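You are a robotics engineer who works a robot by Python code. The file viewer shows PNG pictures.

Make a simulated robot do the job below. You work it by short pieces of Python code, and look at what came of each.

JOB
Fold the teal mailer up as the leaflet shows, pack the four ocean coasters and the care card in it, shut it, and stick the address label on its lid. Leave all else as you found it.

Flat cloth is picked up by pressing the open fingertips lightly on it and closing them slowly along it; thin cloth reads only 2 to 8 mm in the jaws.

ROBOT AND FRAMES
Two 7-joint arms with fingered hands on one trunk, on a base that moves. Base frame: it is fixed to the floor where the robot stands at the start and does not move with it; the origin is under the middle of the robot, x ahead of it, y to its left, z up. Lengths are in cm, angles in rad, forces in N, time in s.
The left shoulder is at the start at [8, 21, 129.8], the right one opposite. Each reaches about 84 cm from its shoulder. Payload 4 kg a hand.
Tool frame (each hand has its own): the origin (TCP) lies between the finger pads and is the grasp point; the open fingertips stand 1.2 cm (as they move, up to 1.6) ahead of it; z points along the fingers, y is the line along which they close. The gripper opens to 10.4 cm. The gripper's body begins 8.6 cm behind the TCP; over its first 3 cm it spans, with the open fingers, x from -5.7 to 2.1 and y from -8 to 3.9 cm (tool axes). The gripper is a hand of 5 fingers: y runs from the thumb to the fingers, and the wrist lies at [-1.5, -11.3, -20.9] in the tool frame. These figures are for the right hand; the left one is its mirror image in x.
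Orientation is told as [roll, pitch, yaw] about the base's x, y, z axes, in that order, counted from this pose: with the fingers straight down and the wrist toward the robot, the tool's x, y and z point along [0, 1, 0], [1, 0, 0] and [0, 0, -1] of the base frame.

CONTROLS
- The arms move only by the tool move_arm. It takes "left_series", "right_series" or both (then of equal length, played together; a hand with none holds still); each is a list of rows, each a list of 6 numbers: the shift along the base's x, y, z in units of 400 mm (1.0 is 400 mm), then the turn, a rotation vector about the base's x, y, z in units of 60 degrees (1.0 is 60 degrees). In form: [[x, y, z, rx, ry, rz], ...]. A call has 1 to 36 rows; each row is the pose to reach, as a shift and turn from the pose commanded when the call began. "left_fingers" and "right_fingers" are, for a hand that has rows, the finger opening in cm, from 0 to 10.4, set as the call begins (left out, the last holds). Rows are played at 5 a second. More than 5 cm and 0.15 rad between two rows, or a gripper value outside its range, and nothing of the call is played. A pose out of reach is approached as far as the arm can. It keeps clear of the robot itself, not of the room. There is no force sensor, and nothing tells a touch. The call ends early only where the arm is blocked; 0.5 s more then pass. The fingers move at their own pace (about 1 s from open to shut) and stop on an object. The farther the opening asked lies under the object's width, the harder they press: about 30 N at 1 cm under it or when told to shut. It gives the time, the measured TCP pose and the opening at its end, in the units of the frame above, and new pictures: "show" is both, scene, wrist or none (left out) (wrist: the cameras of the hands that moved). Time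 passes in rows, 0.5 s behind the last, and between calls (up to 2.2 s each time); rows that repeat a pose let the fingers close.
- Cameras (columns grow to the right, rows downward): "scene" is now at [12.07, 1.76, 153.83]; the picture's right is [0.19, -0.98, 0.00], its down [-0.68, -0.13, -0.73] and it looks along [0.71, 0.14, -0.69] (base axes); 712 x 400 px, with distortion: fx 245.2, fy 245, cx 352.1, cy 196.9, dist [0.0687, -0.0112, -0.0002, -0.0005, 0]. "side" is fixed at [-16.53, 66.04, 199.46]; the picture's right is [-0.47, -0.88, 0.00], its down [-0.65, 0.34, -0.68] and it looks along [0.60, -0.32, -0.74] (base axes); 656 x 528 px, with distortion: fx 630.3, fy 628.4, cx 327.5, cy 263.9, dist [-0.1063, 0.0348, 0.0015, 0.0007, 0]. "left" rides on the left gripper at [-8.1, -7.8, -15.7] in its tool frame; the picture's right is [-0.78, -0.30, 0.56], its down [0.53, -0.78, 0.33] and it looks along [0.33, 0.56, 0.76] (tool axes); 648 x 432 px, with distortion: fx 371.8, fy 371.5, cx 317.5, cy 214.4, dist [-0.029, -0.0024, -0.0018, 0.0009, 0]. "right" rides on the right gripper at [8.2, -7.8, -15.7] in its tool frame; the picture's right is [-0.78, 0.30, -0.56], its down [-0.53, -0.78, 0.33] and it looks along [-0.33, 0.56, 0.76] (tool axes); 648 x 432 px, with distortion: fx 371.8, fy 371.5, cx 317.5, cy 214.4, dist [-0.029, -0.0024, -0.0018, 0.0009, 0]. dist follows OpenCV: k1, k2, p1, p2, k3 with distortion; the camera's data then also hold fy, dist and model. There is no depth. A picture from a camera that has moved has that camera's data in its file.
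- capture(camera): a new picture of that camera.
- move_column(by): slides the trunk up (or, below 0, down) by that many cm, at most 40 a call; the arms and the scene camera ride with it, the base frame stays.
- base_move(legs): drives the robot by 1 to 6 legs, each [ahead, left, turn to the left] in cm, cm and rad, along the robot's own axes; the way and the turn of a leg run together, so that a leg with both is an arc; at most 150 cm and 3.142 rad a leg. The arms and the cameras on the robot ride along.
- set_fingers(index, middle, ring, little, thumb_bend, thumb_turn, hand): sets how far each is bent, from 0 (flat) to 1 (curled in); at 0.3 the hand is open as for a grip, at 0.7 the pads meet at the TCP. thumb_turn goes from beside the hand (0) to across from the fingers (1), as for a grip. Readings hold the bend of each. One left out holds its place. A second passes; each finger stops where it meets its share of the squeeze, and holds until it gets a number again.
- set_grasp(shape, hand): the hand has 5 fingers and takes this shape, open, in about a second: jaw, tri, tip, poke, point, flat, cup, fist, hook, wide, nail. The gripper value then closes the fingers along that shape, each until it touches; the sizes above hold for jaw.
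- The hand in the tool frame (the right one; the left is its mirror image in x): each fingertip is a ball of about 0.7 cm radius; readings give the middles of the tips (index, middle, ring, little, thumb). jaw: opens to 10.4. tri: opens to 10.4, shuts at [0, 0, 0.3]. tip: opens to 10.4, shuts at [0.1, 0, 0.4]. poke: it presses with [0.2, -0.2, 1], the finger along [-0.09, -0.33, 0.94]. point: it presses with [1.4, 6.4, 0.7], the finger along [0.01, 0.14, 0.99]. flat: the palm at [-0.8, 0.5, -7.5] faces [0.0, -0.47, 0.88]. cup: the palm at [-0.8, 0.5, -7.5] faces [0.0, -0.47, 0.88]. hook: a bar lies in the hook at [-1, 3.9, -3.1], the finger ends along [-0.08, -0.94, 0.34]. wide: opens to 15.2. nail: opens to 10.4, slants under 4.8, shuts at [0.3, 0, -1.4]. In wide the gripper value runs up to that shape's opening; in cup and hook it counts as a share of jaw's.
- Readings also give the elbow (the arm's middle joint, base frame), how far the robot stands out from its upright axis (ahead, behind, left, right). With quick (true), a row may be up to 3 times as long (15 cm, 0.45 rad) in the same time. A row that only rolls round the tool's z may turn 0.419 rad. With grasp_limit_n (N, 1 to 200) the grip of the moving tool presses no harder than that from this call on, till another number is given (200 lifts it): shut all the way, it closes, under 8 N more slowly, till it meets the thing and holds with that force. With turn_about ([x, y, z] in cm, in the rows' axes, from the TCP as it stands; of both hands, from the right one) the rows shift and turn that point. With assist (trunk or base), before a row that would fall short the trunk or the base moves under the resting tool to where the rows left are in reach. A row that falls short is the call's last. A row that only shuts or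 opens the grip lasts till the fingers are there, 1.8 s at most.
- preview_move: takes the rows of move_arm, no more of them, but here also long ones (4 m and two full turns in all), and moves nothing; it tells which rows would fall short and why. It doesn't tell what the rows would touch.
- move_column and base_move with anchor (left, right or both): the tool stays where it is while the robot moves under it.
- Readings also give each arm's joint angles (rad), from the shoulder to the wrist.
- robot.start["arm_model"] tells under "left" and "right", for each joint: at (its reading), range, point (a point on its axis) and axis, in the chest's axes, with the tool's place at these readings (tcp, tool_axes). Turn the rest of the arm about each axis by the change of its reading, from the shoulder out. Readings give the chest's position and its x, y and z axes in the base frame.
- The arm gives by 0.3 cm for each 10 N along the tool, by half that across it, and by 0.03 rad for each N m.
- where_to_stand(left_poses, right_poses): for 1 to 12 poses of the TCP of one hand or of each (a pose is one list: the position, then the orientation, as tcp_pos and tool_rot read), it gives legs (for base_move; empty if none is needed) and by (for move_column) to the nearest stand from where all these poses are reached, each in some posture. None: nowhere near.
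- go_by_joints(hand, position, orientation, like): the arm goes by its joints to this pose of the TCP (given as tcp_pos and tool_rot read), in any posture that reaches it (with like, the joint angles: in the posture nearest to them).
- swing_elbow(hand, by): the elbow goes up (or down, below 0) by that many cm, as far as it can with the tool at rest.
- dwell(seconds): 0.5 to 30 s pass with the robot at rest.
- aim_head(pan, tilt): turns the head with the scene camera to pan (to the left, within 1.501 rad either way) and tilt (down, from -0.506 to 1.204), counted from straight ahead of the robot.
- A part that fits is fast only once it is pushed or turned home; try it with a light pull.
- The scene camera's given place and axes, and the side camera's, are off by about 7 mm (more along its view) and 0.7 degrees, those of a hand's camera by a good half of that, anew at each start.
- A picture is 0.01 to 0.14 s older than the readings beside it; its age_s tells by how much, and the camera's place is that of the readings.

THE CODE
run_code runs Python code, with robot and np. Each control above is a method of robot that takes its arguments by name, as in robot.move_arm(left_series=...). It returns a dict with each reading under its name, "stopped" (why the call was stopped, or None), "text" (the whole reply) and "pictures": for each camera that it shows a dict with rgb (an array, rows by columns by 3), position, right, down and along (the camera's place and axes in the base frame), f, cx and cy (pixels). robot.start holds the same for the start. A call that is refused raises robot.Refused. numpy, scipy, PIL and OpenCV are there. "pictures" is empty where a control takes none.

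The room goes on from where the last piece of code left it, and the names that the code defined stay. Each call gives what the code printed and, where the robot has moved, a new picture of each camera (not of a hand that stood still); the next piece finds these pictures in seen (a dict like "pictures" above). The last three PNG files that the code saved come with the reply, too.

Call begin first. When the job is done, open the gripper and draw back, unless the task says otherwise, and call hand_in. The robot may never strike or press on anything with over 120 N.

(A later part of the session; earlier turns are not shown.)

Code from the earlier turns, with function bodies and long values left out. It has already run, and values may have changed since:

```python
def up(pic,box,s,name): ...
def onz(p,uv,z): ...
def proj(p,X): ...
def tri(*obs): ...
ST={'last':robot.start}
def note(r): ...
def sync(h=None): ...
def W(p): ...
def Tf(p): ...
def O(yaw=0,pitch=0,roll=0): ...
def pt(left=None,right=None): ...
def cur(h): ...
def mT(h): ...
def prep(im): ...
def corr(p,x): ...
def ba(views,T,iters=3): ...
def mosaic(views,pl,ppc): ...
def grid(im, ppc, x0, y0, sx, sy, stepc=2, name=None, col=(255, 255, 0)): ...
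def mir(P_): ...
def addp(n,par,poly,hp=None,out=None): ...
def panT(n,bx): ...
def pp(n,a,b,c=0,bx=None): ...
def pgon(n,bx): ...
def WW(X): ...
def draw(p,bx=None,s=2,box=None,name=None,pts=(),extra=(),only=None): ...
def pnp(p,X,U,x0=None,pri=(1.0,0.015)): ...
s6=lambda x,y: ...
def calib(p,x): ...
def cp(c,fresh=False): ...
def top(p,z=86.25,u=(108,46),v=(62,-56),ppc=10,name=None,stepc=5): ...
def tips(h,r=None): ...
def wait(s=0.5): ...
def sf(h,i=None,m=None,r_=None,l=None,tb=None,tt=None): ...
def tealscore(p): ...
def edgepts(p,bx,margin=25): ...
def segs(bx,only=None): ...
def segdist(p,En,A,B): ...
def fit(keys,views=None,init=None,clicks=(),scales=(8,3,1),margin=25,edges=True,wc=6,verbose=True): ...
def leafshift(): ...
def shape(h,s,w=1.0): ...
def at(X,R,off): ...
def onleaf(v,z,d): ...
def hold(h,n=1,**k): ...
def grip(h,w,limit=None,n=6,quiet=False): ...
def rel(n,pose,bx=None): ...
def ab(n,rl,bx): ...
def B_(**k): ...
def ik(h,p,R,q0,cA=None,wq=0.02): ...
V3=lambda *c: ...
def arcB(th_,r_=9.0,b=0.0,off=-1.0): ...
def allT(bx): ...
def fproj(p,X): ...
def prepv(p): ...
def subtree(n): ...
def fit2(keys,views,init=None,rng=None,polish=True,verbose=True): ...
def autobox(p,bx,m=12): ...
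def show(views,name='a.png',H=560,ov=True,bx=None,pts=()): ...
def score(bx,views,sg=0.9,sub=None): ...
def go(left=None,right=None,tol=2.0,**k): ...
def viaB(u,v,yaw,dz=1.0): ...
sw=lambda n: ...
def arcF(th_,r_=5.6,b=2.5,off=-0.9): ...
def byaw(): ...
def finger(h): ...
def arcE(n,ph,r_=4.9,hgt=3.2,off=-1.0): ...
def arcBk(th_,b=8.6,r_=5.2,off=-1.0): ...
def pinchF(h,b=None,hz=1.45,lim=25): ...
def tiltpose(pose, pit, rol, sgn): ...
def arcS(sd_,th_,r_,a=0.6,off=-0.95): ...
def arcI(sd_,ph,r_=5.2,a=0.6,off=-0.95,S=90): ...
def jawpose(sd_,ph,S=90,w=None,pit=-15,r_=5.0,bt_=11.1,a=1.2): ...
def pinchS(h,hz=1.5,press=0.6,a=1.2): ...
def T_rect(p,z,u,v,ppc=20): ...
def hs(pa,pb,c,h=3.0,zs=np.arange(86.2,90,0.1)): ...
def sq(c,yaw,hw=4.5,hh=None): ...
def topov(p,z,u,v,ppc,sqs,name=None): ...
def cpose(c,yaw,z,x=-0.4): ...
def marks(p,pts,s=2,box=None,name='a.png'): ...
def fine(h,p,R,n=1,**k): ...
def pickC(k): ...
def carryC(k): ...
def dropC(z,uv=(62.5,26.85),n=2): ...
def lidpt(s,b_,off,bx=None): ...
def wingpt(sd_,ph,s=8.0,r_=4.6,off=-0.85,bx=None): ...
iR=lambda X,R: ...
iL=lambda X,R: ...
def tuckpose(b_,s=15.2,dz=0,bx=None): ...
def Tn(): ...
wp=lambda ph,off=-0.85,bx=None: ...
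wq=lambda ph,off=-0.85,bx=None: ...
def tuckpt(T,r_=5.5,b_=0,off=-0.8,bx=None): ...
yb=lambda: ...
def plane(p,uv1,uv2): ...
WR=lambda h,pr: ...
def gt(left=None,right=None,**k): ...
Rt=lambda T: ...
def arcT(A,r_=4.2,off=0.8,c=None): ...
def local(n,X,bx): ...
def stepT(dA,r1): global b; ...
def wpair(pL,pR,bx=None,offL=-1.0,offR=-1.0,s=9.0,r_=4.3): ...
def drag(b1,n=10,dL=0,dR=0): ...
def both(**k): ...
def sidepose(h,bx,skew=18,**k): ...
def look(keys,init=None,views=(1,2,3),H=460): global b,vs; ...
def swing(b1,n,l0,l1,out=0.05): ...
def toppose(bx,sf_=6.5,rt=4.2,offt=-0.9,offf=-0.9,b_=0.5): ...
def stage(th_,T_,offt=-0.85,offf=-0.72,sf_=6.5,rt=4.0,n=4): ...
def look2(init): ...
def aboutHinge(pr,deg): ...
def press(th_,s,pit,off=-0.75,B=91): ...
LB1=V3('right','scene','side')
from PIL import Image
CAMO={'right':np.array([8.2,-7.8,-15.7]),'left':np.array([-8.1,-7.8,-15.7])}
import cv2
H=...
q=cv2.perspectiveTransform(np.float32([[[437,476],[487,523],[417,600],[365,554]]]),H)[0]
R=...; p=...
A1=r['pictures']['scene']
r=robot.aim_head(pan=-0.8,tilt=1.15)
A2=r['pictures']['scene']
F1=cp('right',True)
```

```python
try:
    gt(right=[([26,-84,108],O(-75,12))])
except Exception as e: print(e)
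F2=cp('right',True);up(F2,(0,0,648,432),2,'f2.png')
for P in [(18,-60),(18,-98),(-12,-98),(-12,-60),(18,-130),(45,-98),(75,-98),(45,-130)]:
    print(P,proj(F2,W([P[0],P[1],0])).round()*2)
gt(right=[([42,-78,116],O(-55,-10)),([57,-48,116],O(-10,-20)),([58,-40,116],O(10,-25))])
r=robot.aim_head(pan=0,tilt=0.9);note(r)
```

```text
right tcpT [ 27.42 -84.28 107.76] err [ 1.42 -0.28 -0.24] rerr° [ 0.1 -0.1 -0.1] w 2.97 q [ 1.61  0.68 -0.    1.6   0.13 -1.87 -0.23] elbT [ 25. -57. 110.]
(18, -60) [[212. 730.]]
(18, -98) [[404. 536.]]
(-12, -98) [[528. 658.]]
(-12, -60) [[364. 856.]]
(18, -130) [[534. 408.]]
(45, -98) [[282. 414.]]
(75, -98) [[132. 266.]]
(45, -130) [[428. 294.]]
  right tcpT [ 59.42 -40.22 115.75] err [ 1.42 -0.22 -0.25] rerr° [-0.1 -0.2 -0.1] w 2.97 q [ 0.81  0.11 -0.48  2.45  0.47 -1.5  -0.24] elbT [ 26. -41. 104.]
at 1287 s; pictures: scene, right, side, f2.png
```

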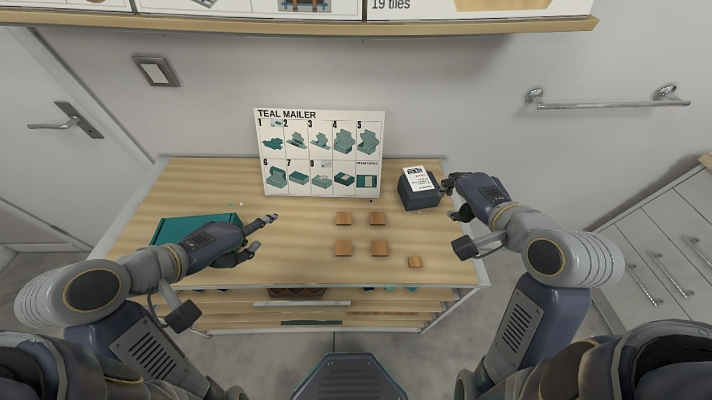

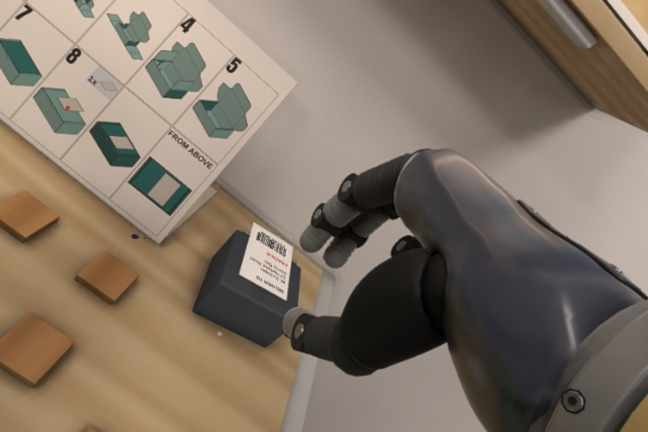

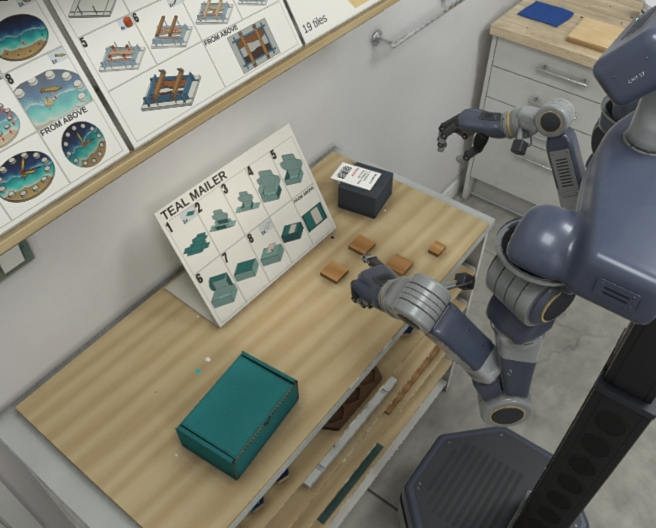

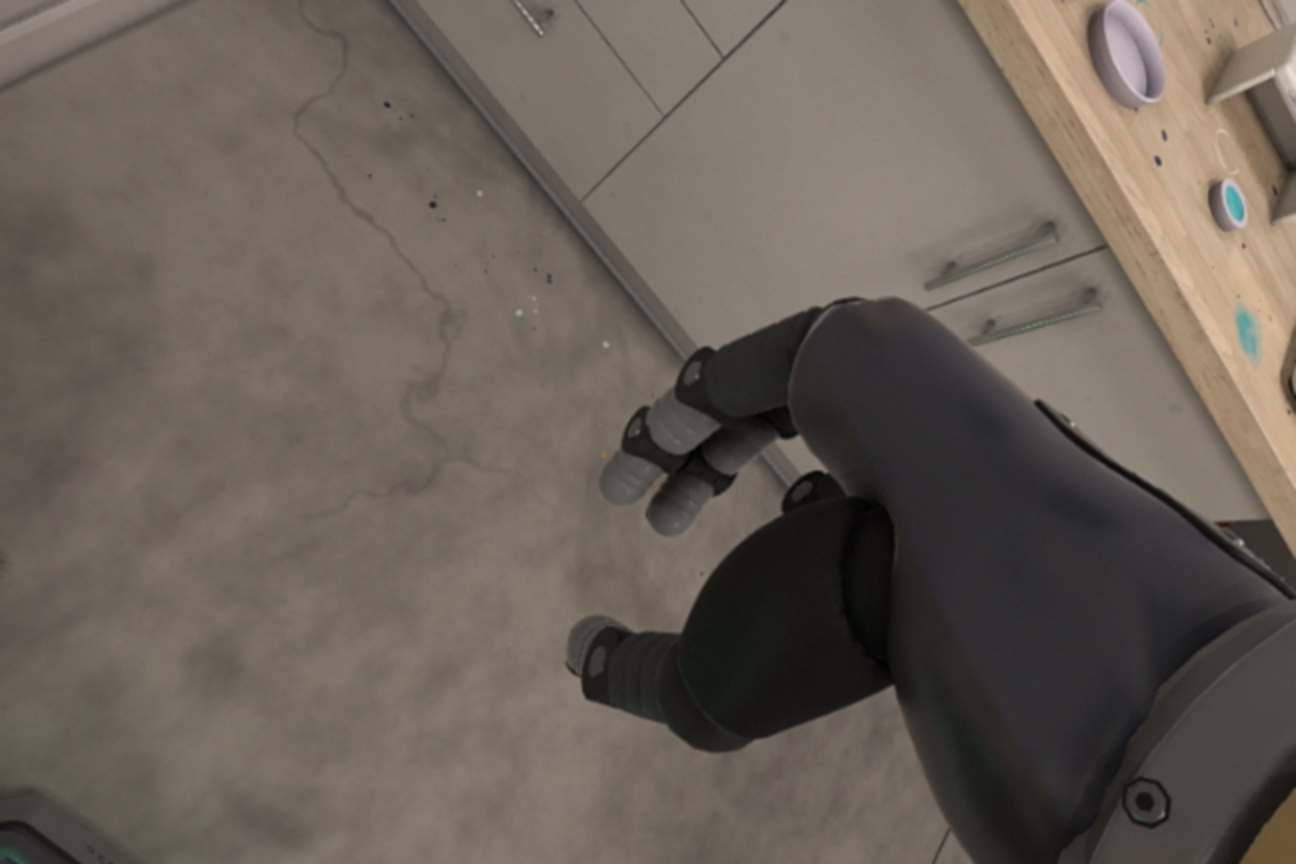

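```python
sync();print(cur('right')[0],mT('right')[0])
r=robot.base_move(legs=[[0,-81,0]]);note(r);sync();print(r['stopped'],Tf([*r['robot x, y, heading'][:2],0]),np.degrees(r['robot x, y, heading'][2])-25.5)
if not r['stopped']:
    r=robot.base_move(legs=[[22,0,0],[0,0,0.785]]);note(r);sync();print(r['stopped'],Tf([*r['robot x, y, heading'][:2],0]),np.degrees(r['robot x, y, heading'][2])-25.5)
print(cur('right'),cur('left'),r['stands out'])
```

```text
[ 59.41 -40.19 115.79] [ 59.41 -40.19 115.79]
None [ 17.89 -99.1    0.  ] 0.7414670169917059
None [ 40.41 -99.     0.  ] 45.89054127330057
(array([ 84.95, -83.87, 115.63]), array([[-0.83,  0.51,  0.24],
       [ 0.56,  0.75,  0.35],
       [-0.  ,  0.43, -0.91]])) (array([ 47.6 , -60.81, 110.06]), array([[-0.27,  0.95,  0.17],
       [ 0.96,  0.27,  0.04],
       [-0.  ,  0.17, -0.99]])) [46.4, 27.0, 35.2, 30.9]
at 1295 s; pictures: scene, right, left, side
```

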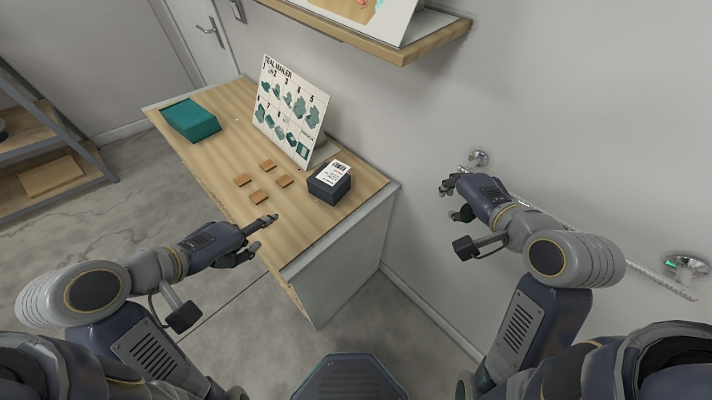

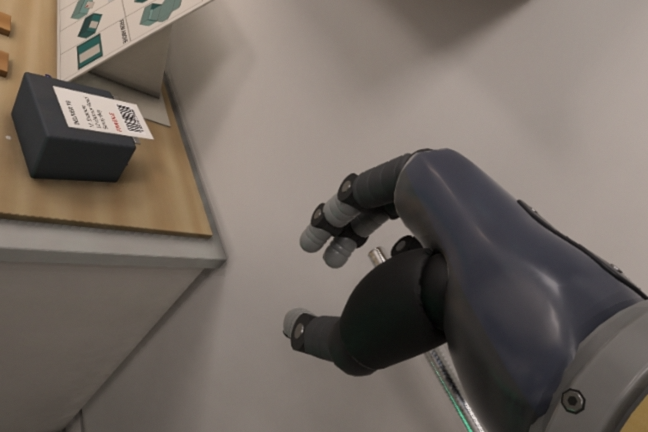

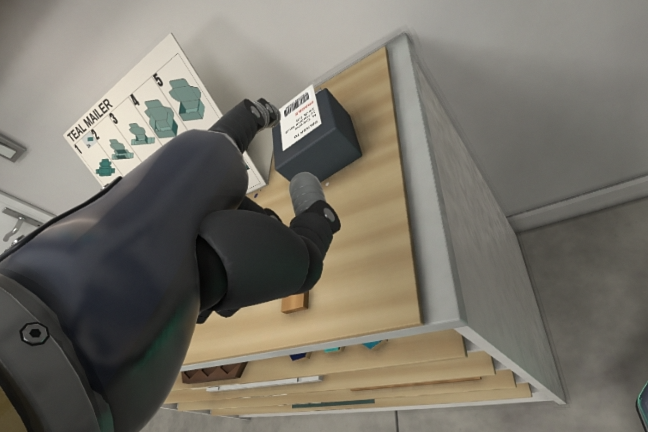

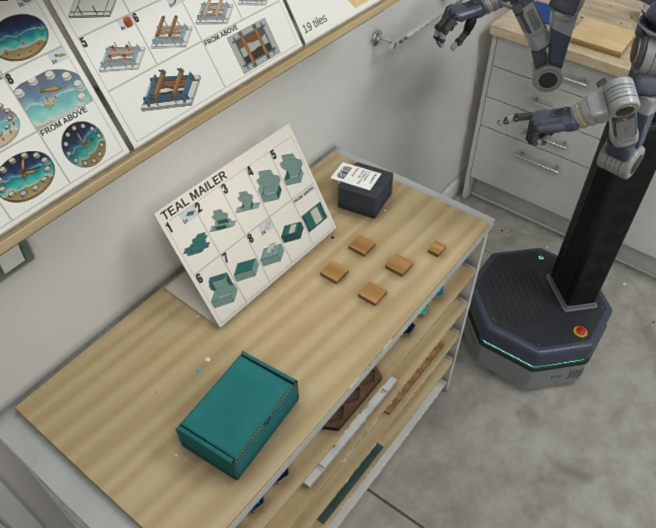

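```python
LV=[cp('right',True)]
p,R=cur('left');gt(left=[(p+[-3,-1,12],R)],quiet=True)
r=robot.move_column(by=-14);note(r);sync()
shape('right','tip');grip('right',3.0,quiet=True)
print(cur('right')[0],cur('left')[0])
way=[([86,-70,104],O(75,-35)),([90,-60,100],O(88,-55))]
pt(right=way)
gt(right=way)
LV.append(cp('right',True));up(LV[-1],(0,0,648,432),2,'lv.png')
print(ST['last']['right_fingertips'])
```

```text
left tcpT [ 46.44 -61.22 114.66] err [ 1.84  0.6  -7.4 ] rerr° [0.1 0.  0. ] w 5.02 q [ 1.27  0.32 -0.61  2.52  1.08 -2.01 -0.3 ] elbT [ 26. -72. 105.]
Traceback (most recent call last):
  File "code180", line 2, in <module>
    p,R=cur('left');gt(left=[(p+[-3,-1,12],R)],quiet=True)
                    ~~^^^^^^^^^^^^^^^^^^^^^^^^^^^^^^^^^^^^
  File "code140", line 9, in gt
    return _gt0(left=left,right=right,**k)
  File "code11", line 9, in gt
    def gt(left=None,right=None,**k): return go(left=TW(left),right=TW(right),**k)
                                             ~~^^^^^^^^^^^^^^^^^^^^^^^^^^^^^^^^^^^
  File "code50", line 9, in go
    rep(r,[h]);sync(h);raise RuntimeError('fell short '+h)
                       ^^^^^^^^^^^^^^^^^^^^^^^^^^^^^^^^^^^
RuntimeError: fell short left
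at 1296 s; pictures: scene, left, side
```

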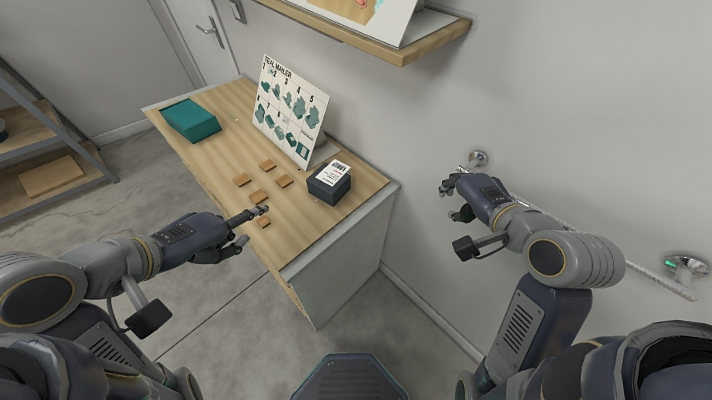

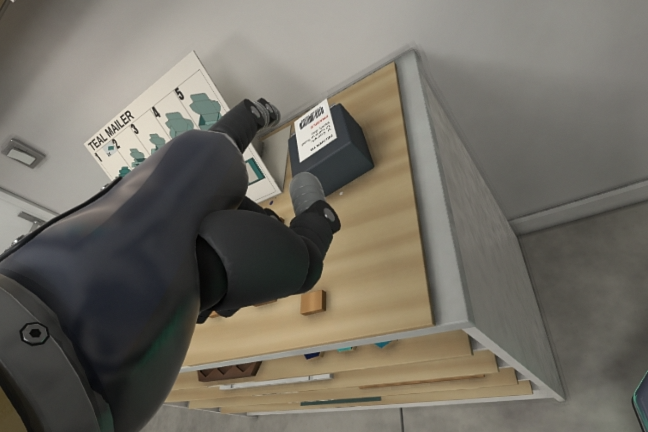

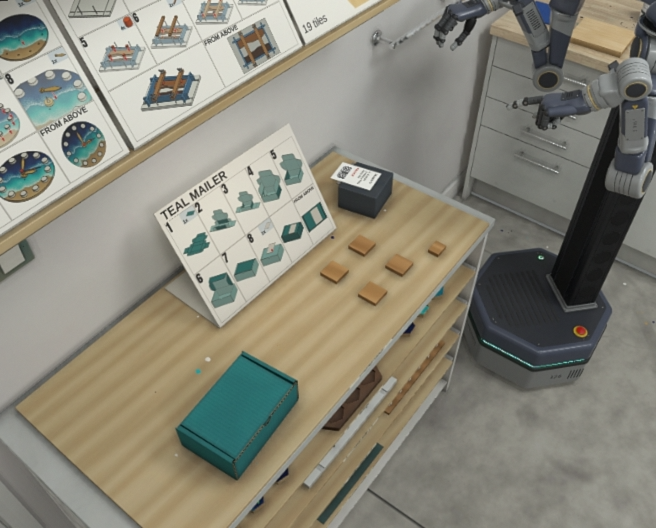

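```python
r=robot.move_column(by=-12);note(r);sync()
shape('right','tip');grip('right',3.0,quiet=True)
print(cur('right')[0],cur('left')[0])
way=[([86,-70,103],O(75,-35)),([90,-60,100],O(88,-55))]
pt(right=way)
gt(right=way)
LV.append(cp('right',True));up(LV[-1],(0,0,648,432),2,'lv.png')
print(ST['last']['right_fingertips'])
```

```text
[ 84.86 -83.99 103.8 ] [ 46.49 -61.25 102.75]
every row is in reach
right fingertips at the last pose, as now bent (base frame): [[106.4, -13.9, 101.5], [109.6, -18.7, 102.3], [111.4, -18.8, 102.5], [112.6, -19.0, 102.8], [107.5, -16.3, 97.9]]
  right tcpT [ 90.03 -59.88  99.98] err [ 0.03  0.12 -0.02] rerr° [-0.1 -0.2 -0.1] w 3.01 q [ 0.51  0.43 -0.54  1.43  1.58 -0.72 -1.26] elbT [  72. -106.   94.]
[[0.12, 2.22, 0.34], [-0.89, -0.4, -4.69], [-2.47, -0.65, -5.53], [-3.62, -0.82, -6.19], [-0.08, -2.32, 0.37]]
at 1305 s; pictures: scene, right, left, side, lv.png
```

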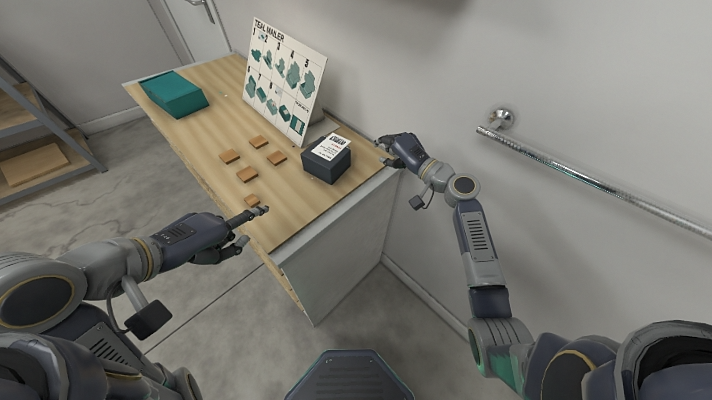

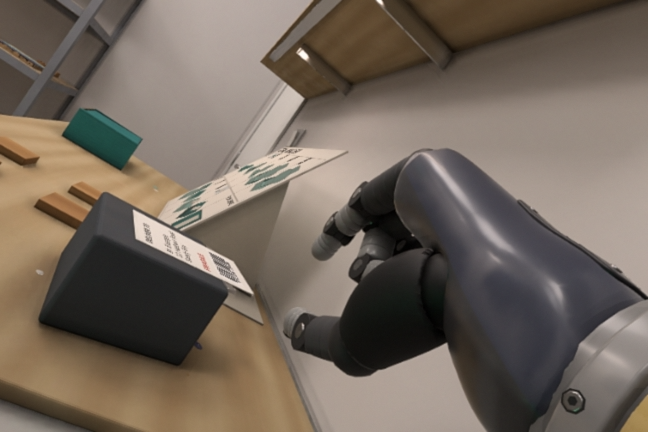

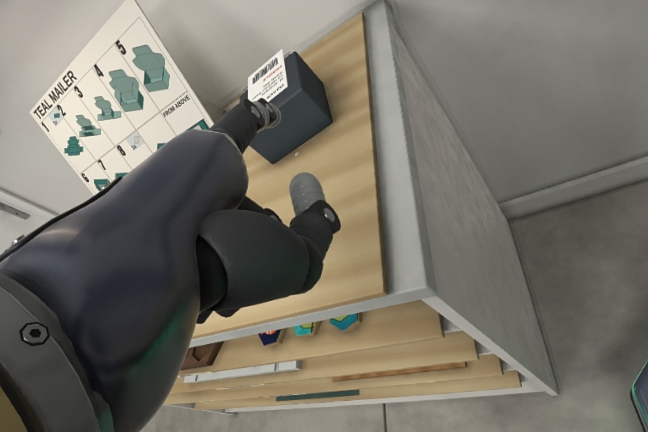

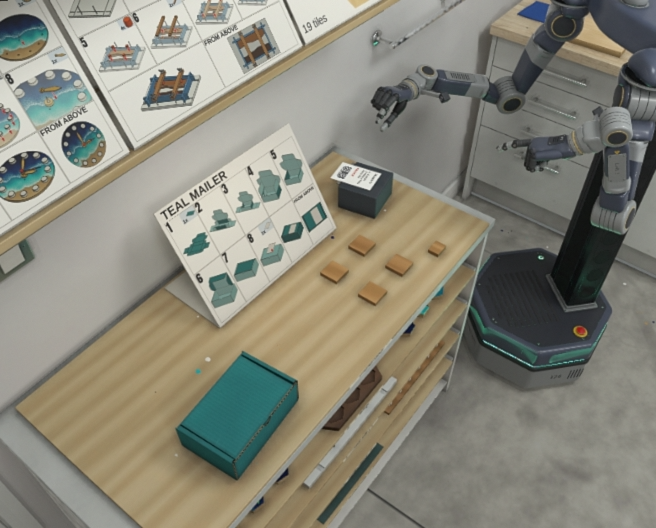

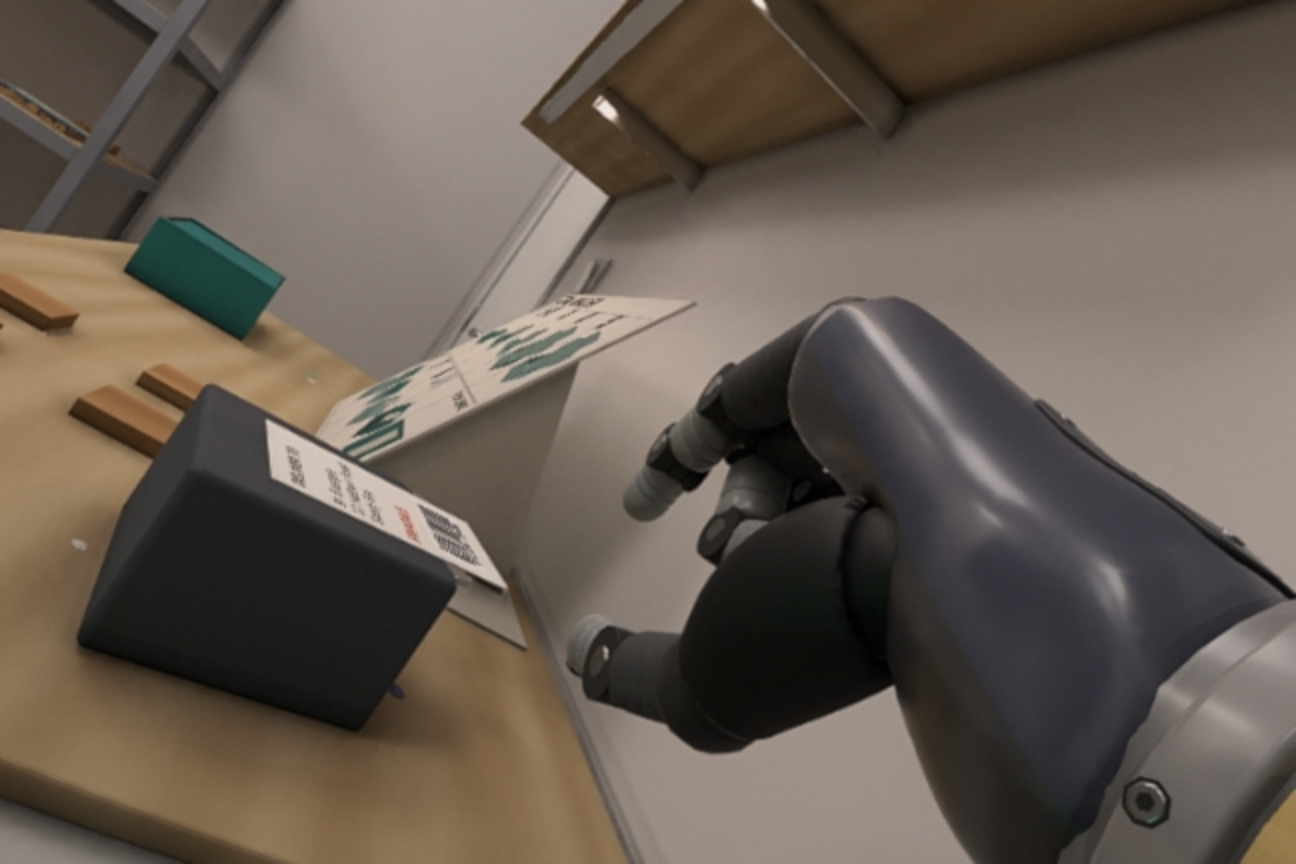

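```python
way=[([95,-56,100],O(85,-45))]
print(WR('right',way[0]));gt(right=way)
LV.append(cp('right',True))
def upg(pic,box,s,name,step=10):
    from PIL import ImageDraw
    im=Image.fromarray(pic['rgb']).crop(box);im=im.resize((int(im.width*s),int(im.height*s)),Image.BICUBIC);im.save(name)
upg(LV[0],(20,60,200,180),7,'z0.png');upg(LV[1],(110,190,290,310),7,'z1.png');upg(LV[2],(0,100,360,340),4,'z2.png')
```

```text
[ 94.51 -78.81 106.79]
  right tcpT [ 95.   -55.99  99.67] err [-0.    0.01 -0.33] rerr° [-0.  -0.   0.2] w 3.01 q [ 0.45  0.69 -0.61  1.23  1.39 -0.67 -0.98] elbT [  78. -103.   98.]
at 1307 s; pictures: scene, right, side, z0.png, z1.png, z2.png
```

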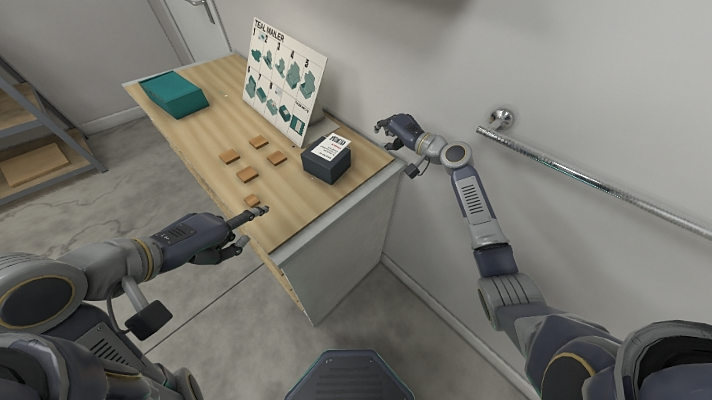

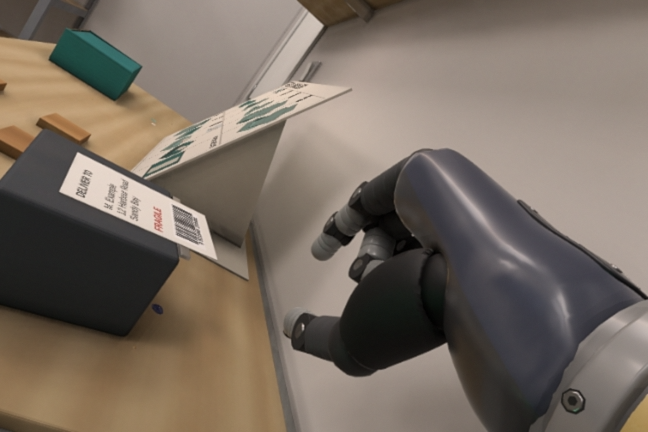

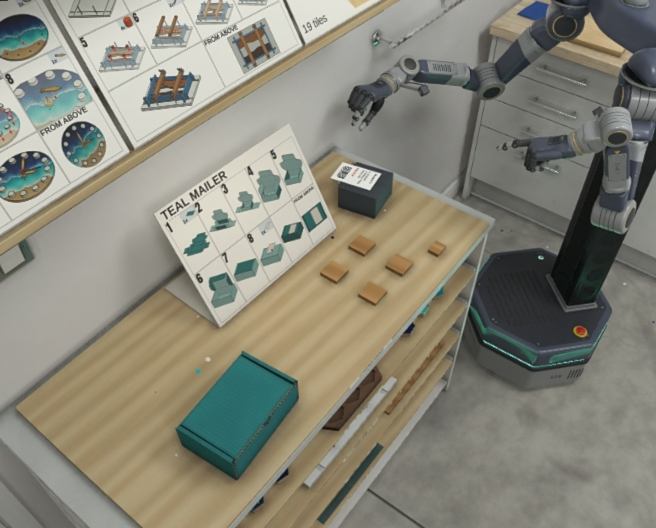

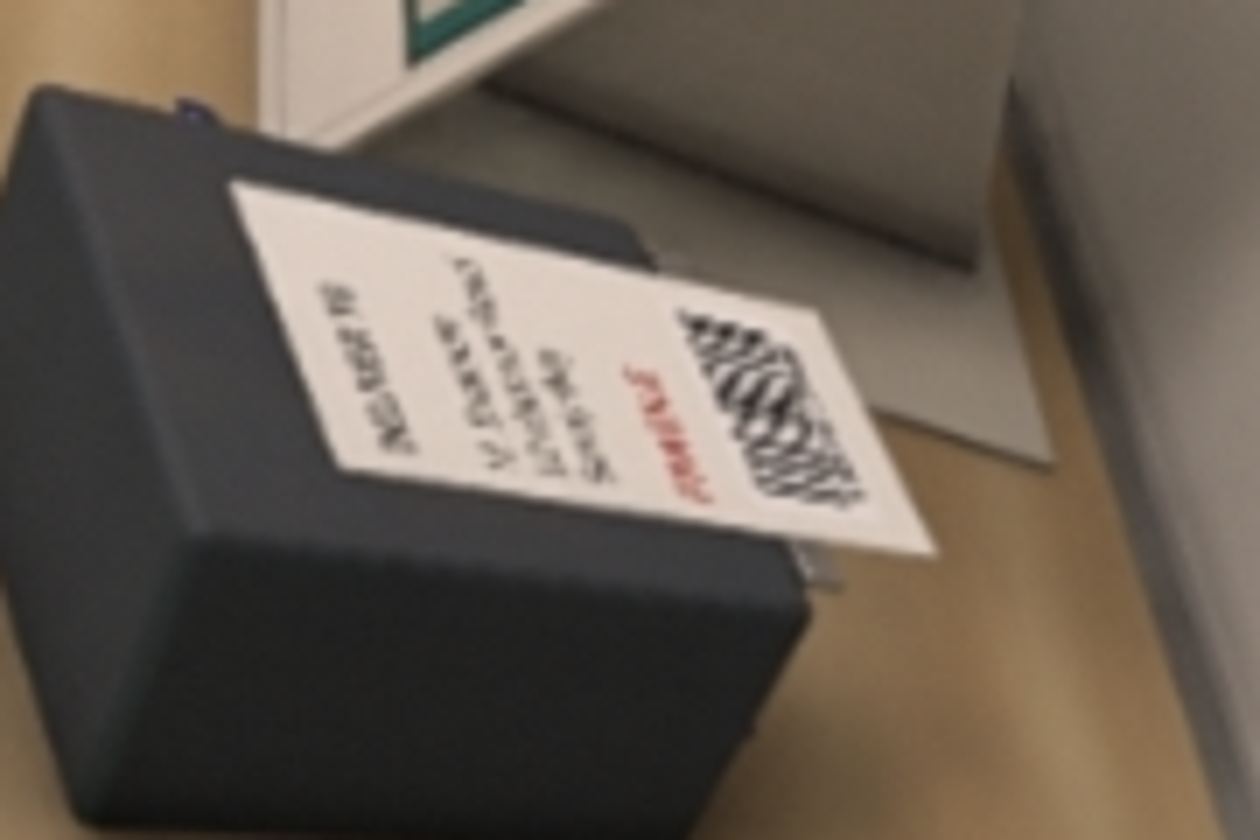

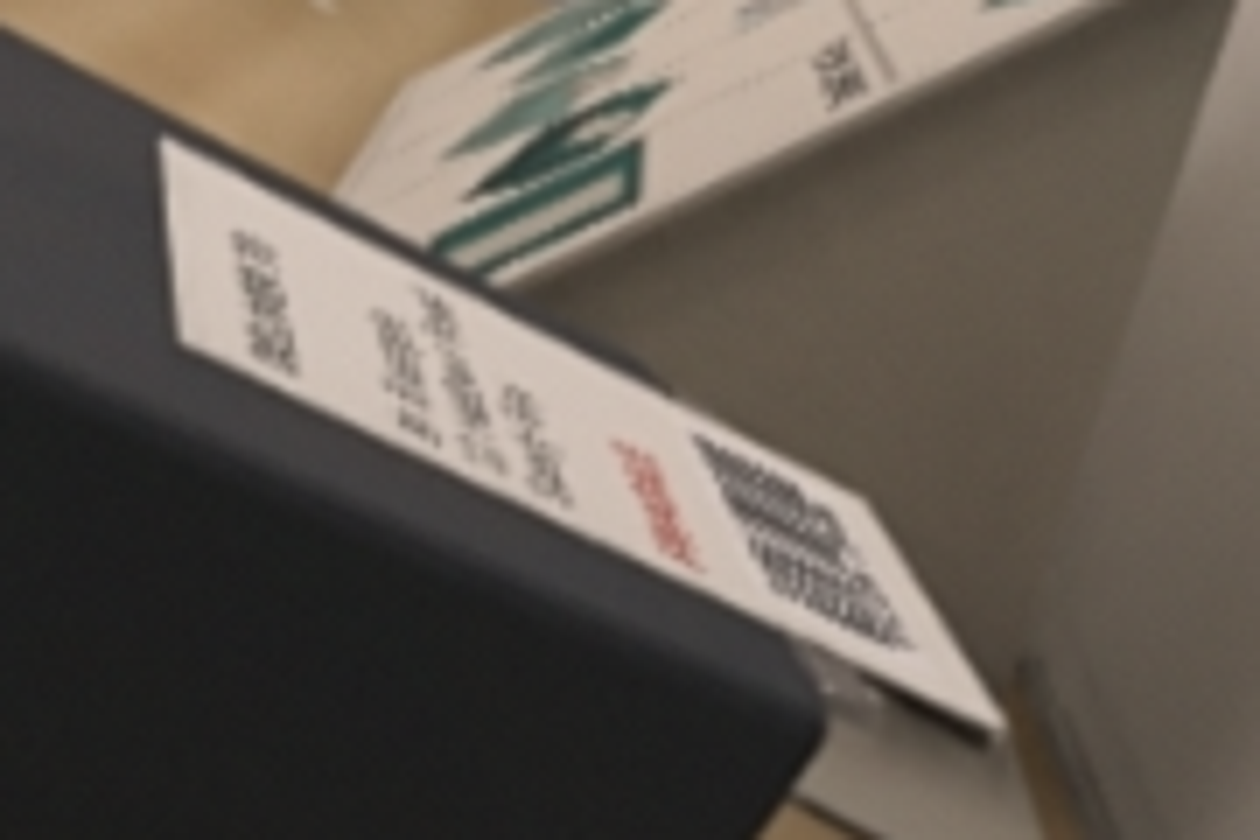

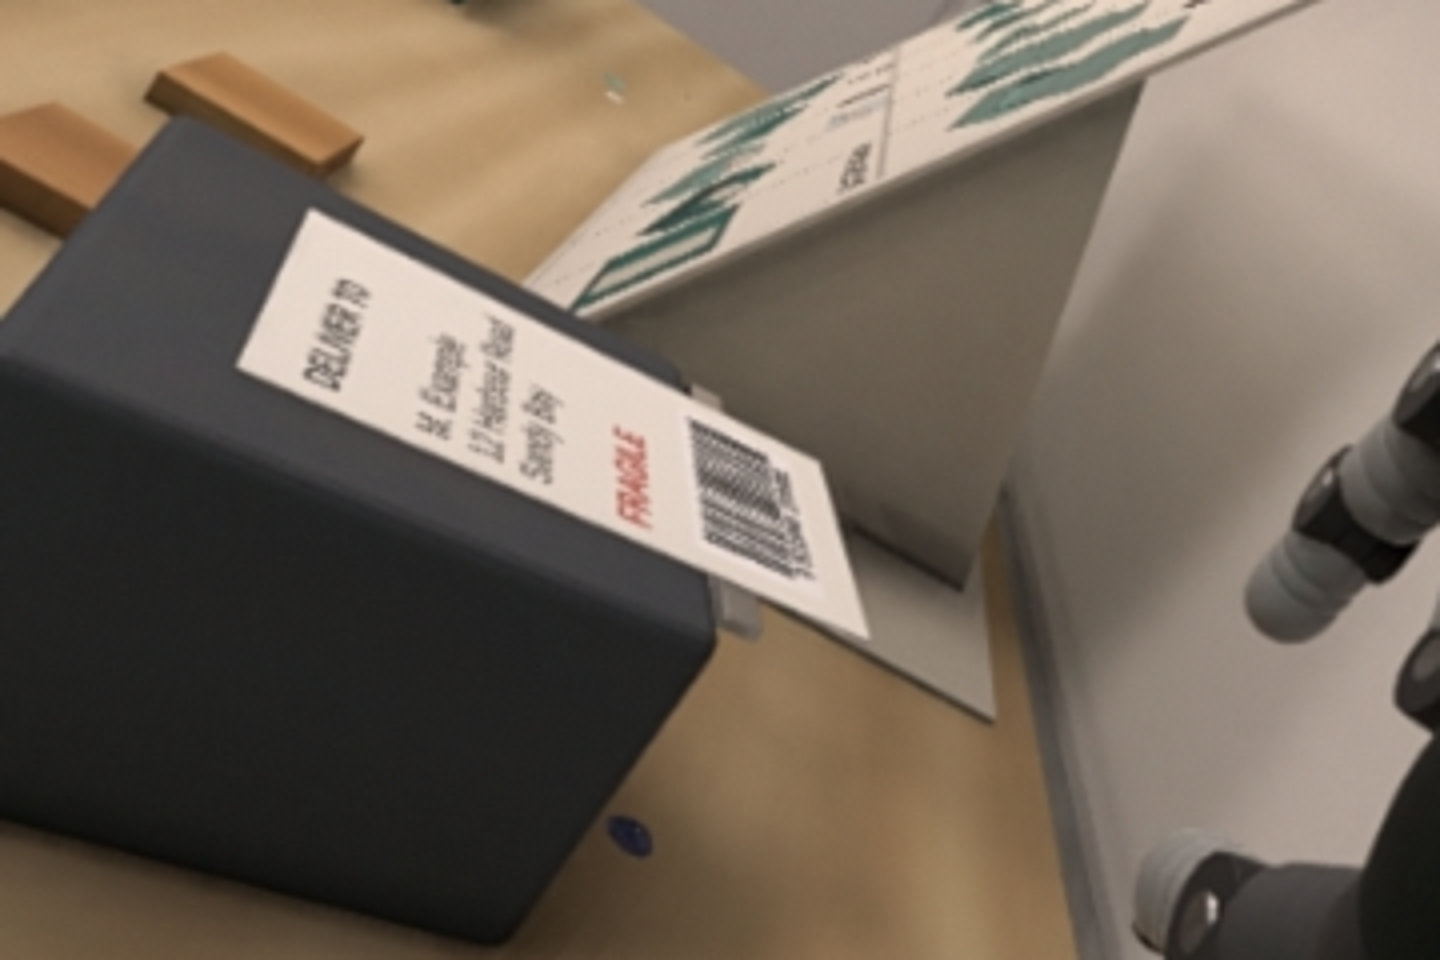

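```python
def px(box,s,uv): return (box[0]+uv[0]/s-0.5,box[1]+uv[1]/s-0.5)
obs={'nearL':[(229,180),(161,135),(309,206),(163,393)],'nearR':[(339,467),(180,343),(236,366),(362,473)],'farR':[(940,555),(1008,730),(872,640),(427,284)],'farL':[(816,311),(863,498),(820,461),(274,200)],
 'barR':[(840,583),(880,705),(760,628),(437,334)]}
bx=[((20,60),7),((110,190),7),((0,100),4),((0,0),2)];pics=LV+[LB1[0]]
LC={}
for k,v in obs.items():
    o=[(p,px(b,s,uv)) for p,(b,s),uv in zip(pics,bx,v)]
    X,e=tri(*o);LC[k]=Tf(X);X2,e2=tri(*o[:3]);print(k,Tf(X).round(2),e,Tf(X2).round(2),e2)
print([np.linalg.norm(LC[a]-LC[b]).round(2) for a,b in [('nearL','nearR'),('farL','farR'),('nearL','farL'),('nearR','farR')]])
d=(LC['farL']+LC['farR']-LC['nearL']-LC['nearR']);print(np.degrees(np.arctan2(d[1],d[0])))
X,e=tri((LV[0],px((20,60),7,(808,610))),(LV[1],px((110,190),7,(826,720))),(LV[2],px((0,100),4,(716,640))),(LB1[0],px((0,0),2,(448,358))));print('block corner',Tf(X),e)
X,e=tri((LV[1],px((0,0),2,(360,729))),(LV[2],px((0,100),4,(500,944))));print('block foot',Tf(X),e)
# fingertips in the picture, as a check on the camera
tp=tips('right');print(proj(LV[2],[W(tp[0]),W(tp[4])]), px((0,100),4,(1290,595)),px((0,100),4,(1195,890)))
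```

```text
nearL [ 80.45 -40.76  93.86] [0.08, 0.12, 0.1, 0.08] [ 80.47 -40.64  93.83] [0.09, 0.11, 0.08]
nearR [ 81.86 -48.15  93.78] [0.08, 0.14, 0.07, 0.11] [ 81.9  -48.16  93.8 ] [0.11, 0.11, 0.06]
farR [ 92.95 -46.19  93.86] [0.03, 0.13, 0.13, 0.17] [ 92.96 -46.26  93.93] [0.05, 0.08, 0.12]
farL [ 91.61 -38.72  93.86] [0.06, 0.12, 0.1, 0.09] [ 91.63 -38.75  93.89] [0.08, 0.09, 0.1]
barR [ 90.68 -47.85  93.79] [0.07, 0.21, 0.13, 0.23] [ 90.69 -48.    93.92] [0.14, 0.11, 0.11]
[np.float64(7.53), np.float64(7.59), np.float64(11.35), np.float64(11.26)]
10.173240025261453
block corner [ 89.93 -48.85  93.68] [0.08, 0.17, 0.17, 0.27]
block foot [ 89.92 -49.56  87.16] [0.03, 0.03]
[[319.22 245.95]
 [295.16 322.66]] (322.0, 248.25) (298.25, 322.0)
at 1307 s; pictures: none, as the robot has not moved
```

```python
eL=np.array([np.cos(np.radians(10.2)),np.sin(np.radians(10.2)),0]);eW=np.array([-eL[1],eL[0],0])
farR=np.array([92.95,-46.2,93.85])
PIN=farR-1.2*eL+1.6*eW
RG=O(100,-72)
PG=PIN-RG@np.array([0,0,0.35])
print(PIN,PG,WR('right',(PG,RG)))
way=[(PG-9*eW+[0,0,2],RG),(PG-5*eW,RG)]
pt(right=way+[(PG,RG)])
gt(right=way,step=2)
fine('right',PG-5*eW,RG)
LV.append(cp('right',True));upg(LV[-1],(100,160,460,400),4,'z.png');print(tips('right').round(2))
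```

```text
[ 91.49 -44.84  93.85] [ 91.54 -45.17  93.96] [ 97.08 -67.92  89.67]
right hand would fall short: row 3 (row 3: joint 4 at its end (1 is at the shoulder); short by 5.1 cm and 0.0 rad; the last pose is in reach with the trunk moved by -20.0 cm; with assist the robot looks for a place from which the rows are in reach)
right fingertips at the last pose, as now bent (base frame): [[101.4, -0.5, 95.9], [105.5, -4.5, 95.0], [107.3, -4.3, 94.9], [108.6, -4.2, 95.0], [102.4, -1.6, 91.6]]
  right tcpT [ 92.56 -50.53  94.01] err [ 0.13 -0.45  0.05] rerr° [-0.2 -0.1  0.3] w 3.01 q [ 0.06  0.99 -0.14  0.03  2.3  -1.31 -2.31] elbT [ 78. -92. 104.]
fine right [ 92.28 -50.1   94.09] want [ 92.43 -50.09  93.96]
[[ 91.99 -49.12  96.09]
 [ 93.93 -54.46  95.18]
 [ 95.64 -55.06  95.21]
 [ 96.89 -55.53  95.25]
 [ 92.42 -50.46  91.77]]
at 1310 s; pictures: scene, right, side, z.png
```

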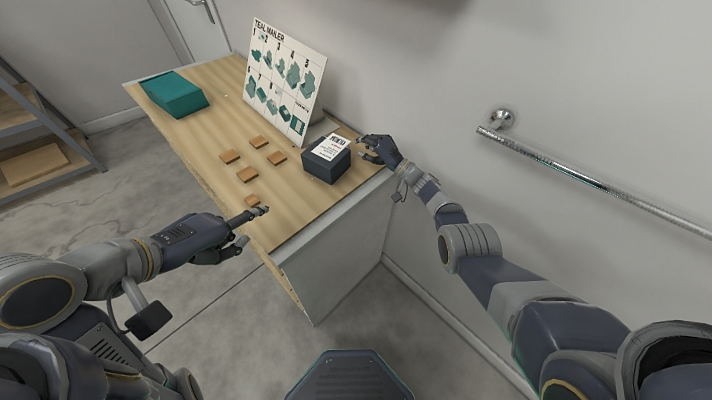

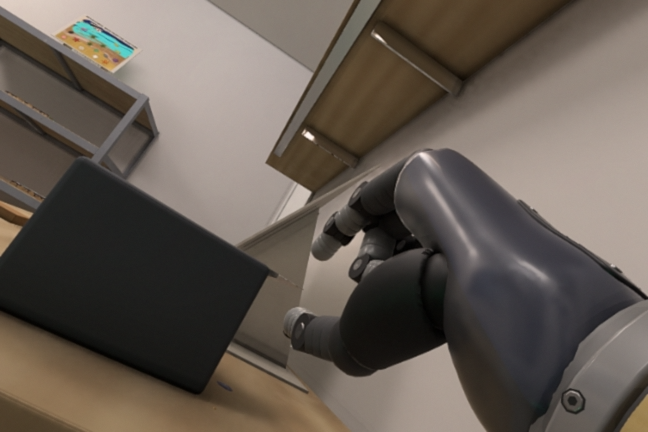

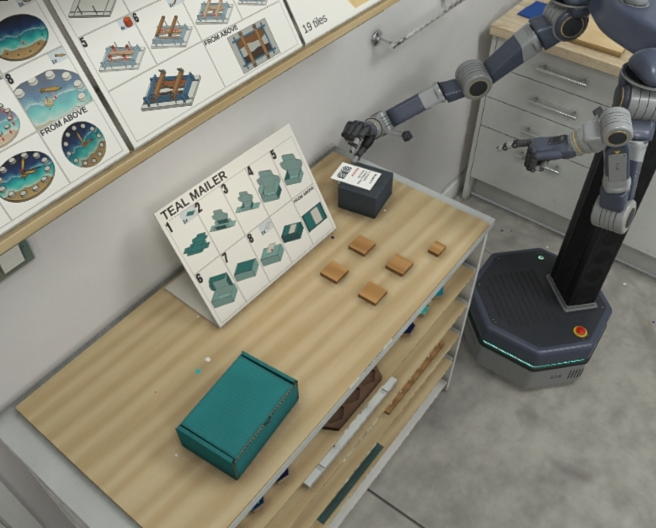

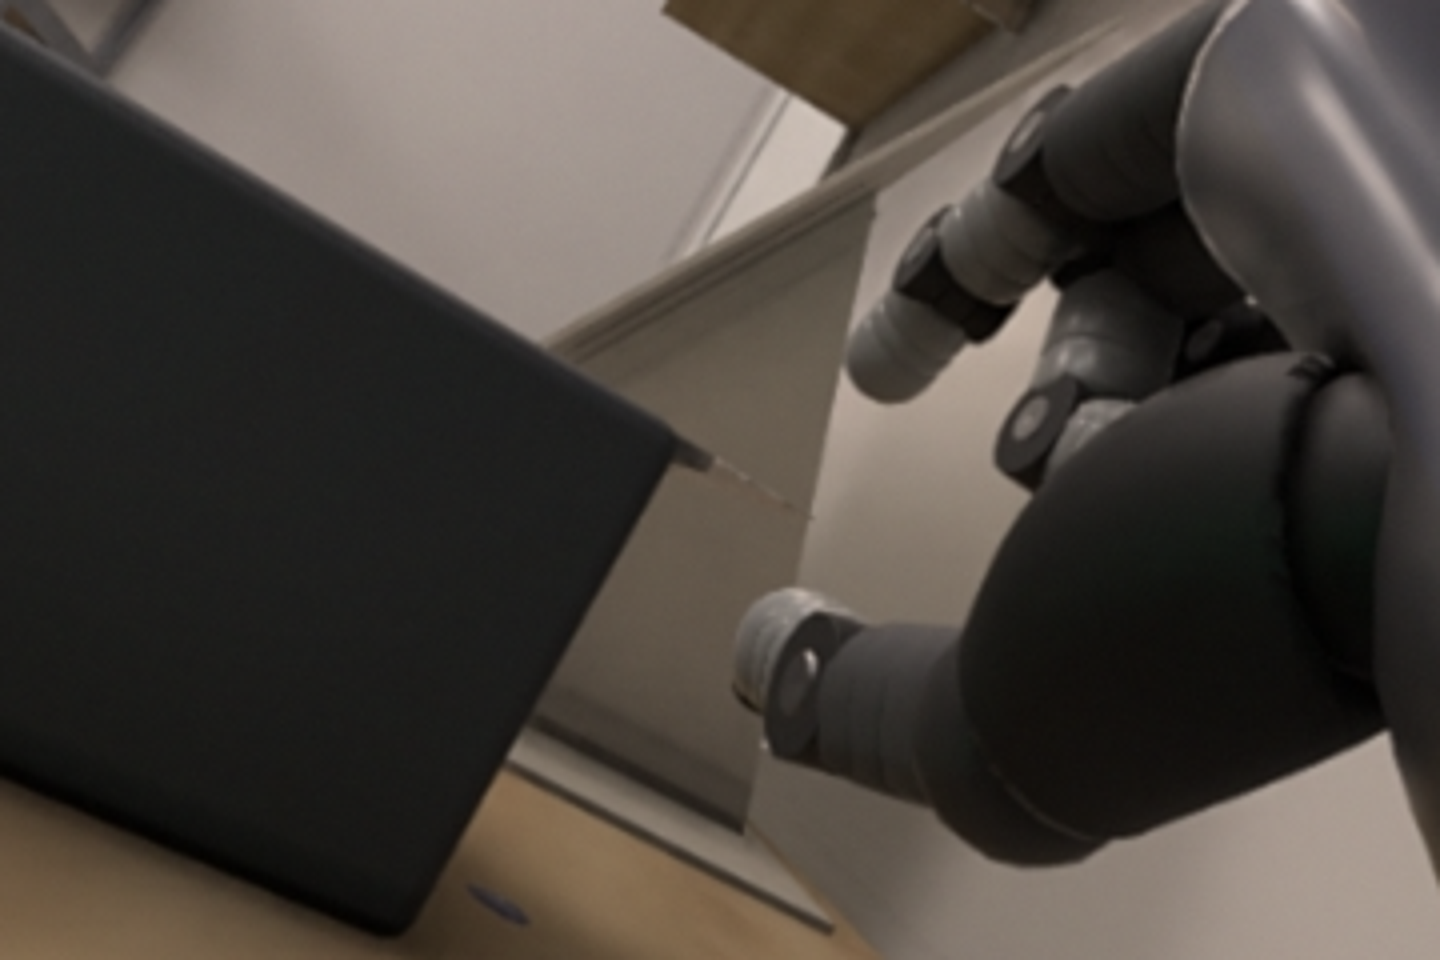

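```python
gt(right=[(PG-11*eW+[0,0,3],RG)],step=2)
r=robot.base_move(legs=[[11.6,-6.3,0]],anchor='right');note(r);sync();print(r['stopped'],Tf([*r['robot x, y, heading'][:2],0]),np.degrees(r['robot x, y, heading'][2])-25.5)
print(cur('right')[0],r['right_joint angles'],Tf(r['right_elbow']),cur('left')[0])
pt(right=[(PG-9*eW+[0,0,2],RG),(PG-5*eW,RG),(PG,RG),(PG+[0,0,5],RG)])
```

```text
right tcpT [ 93.46 -56.53  97.38] err [-0.03 -0.54  0.42] rerr° [-0.3 -0.  -0.3] w 3.01 q [ 0.26  0.7  -0.26  0.67  2.21 -1.16 -1.98] elbT [ 76. -99.  98.]
None [ 52.7  -94.82   0.  ] 46.00513283232674
[ 93.14 -56.46  97.42] [0.262, 0.243, -0.288, 1.299, 2.068, -0.981, -1.857] [  78.06 -101.48   92.48] [ 58.73 -57.47 102.65]
every row is in reach
right fingertips at the last pose, as now bent (base frame): [[101.5, -0.5, 100.8], [105.6, -4.6, 99.9], [107.4, -4.3, 99.9], [108.7, -4.3, 100.0], [102.4, -1.7, 96.6]]
at 1315 s; pictures: scene, right, left, side
```

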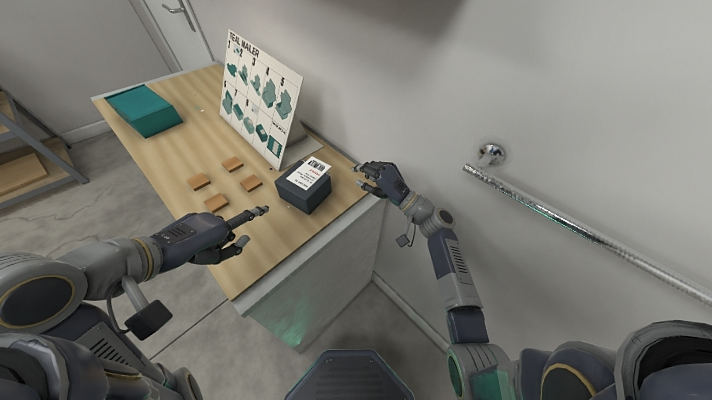

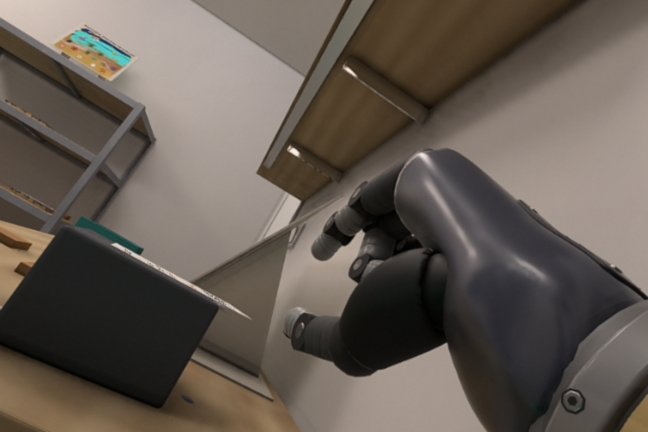

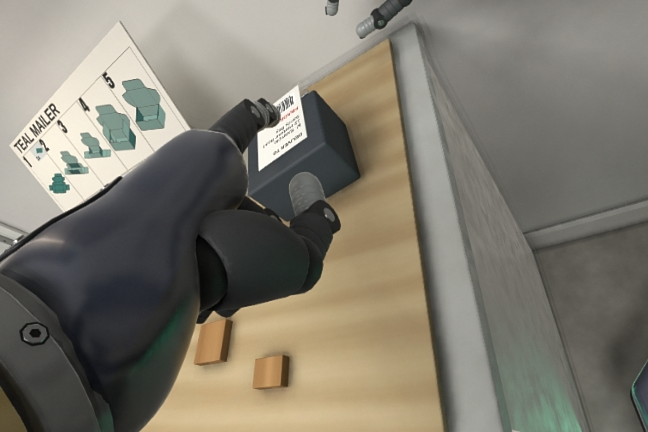

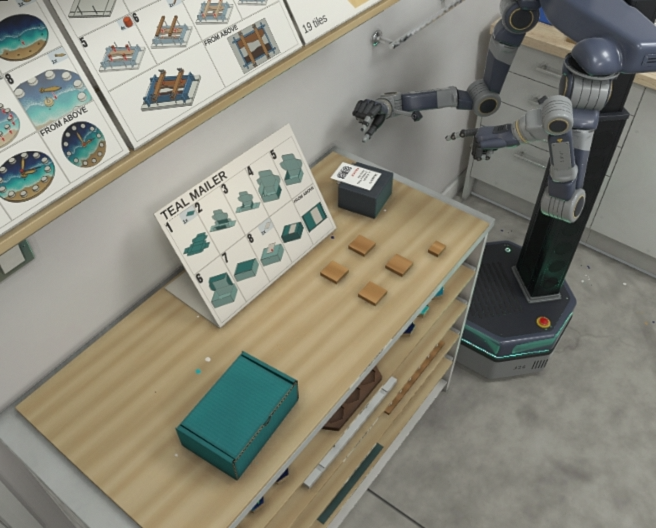

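```python
p,R=cur('left');gt(left=[(p+[8,12,2],R)],quiet=True)
gt(right=[(PG-8*eW+[0,0,1],RG),(PG-5*eW,RG)],step=2,quiet=True)
fine('right',PG-3.5*eW,RG,step=1)
a,b=V3('right','left')
def mark(pic,box,s,name,polys=(),pts=()):
    from PIL import ImageDraw
    im=Image.fromarray(pic['rgb']).crop(box);im=im.resize((int(im.width*s),int(im.height*s)),Image.BICUBIC);d=ImageDraw.Draw(im)
    f=lambda X:[tuple((uv+0.5-box[:2])*s) for uv in proj(pic,[W(x) for x in X])]
    for P in polys:
        q=f(P);d.line(q+[q[0]],fill=(255,0,0),width=1)
    for q in (f(pts) if len(pts) else []): d.ellipse([q[0]-3,q[1]-3,q[0]+3,q[1]+3],outline=(0,255,0))
    im.save(name)
LP=[LC[k] for k in('nearL','nearR','farR','farL')]
tp=tips('right');print(tp[[0,4]].round(2))
mark(a,(200,200,380,360),6,'za.png',[LP],[tp[0],tp[4],PIN])
mark(b,(0,0,648,432),2,'zb.png',[LP],[tp[0],tp[4],PIN])
```

```text
fine right [ 92.05 -48.66  93.95] want [ 92.16 -48.61  93.96]
[[ 91.76 -47.67  95.95]
 [ 92.19 -49.01  91.63]]
at 1319 s; pictures: scene, right, left, side, za.png, zb.png
```

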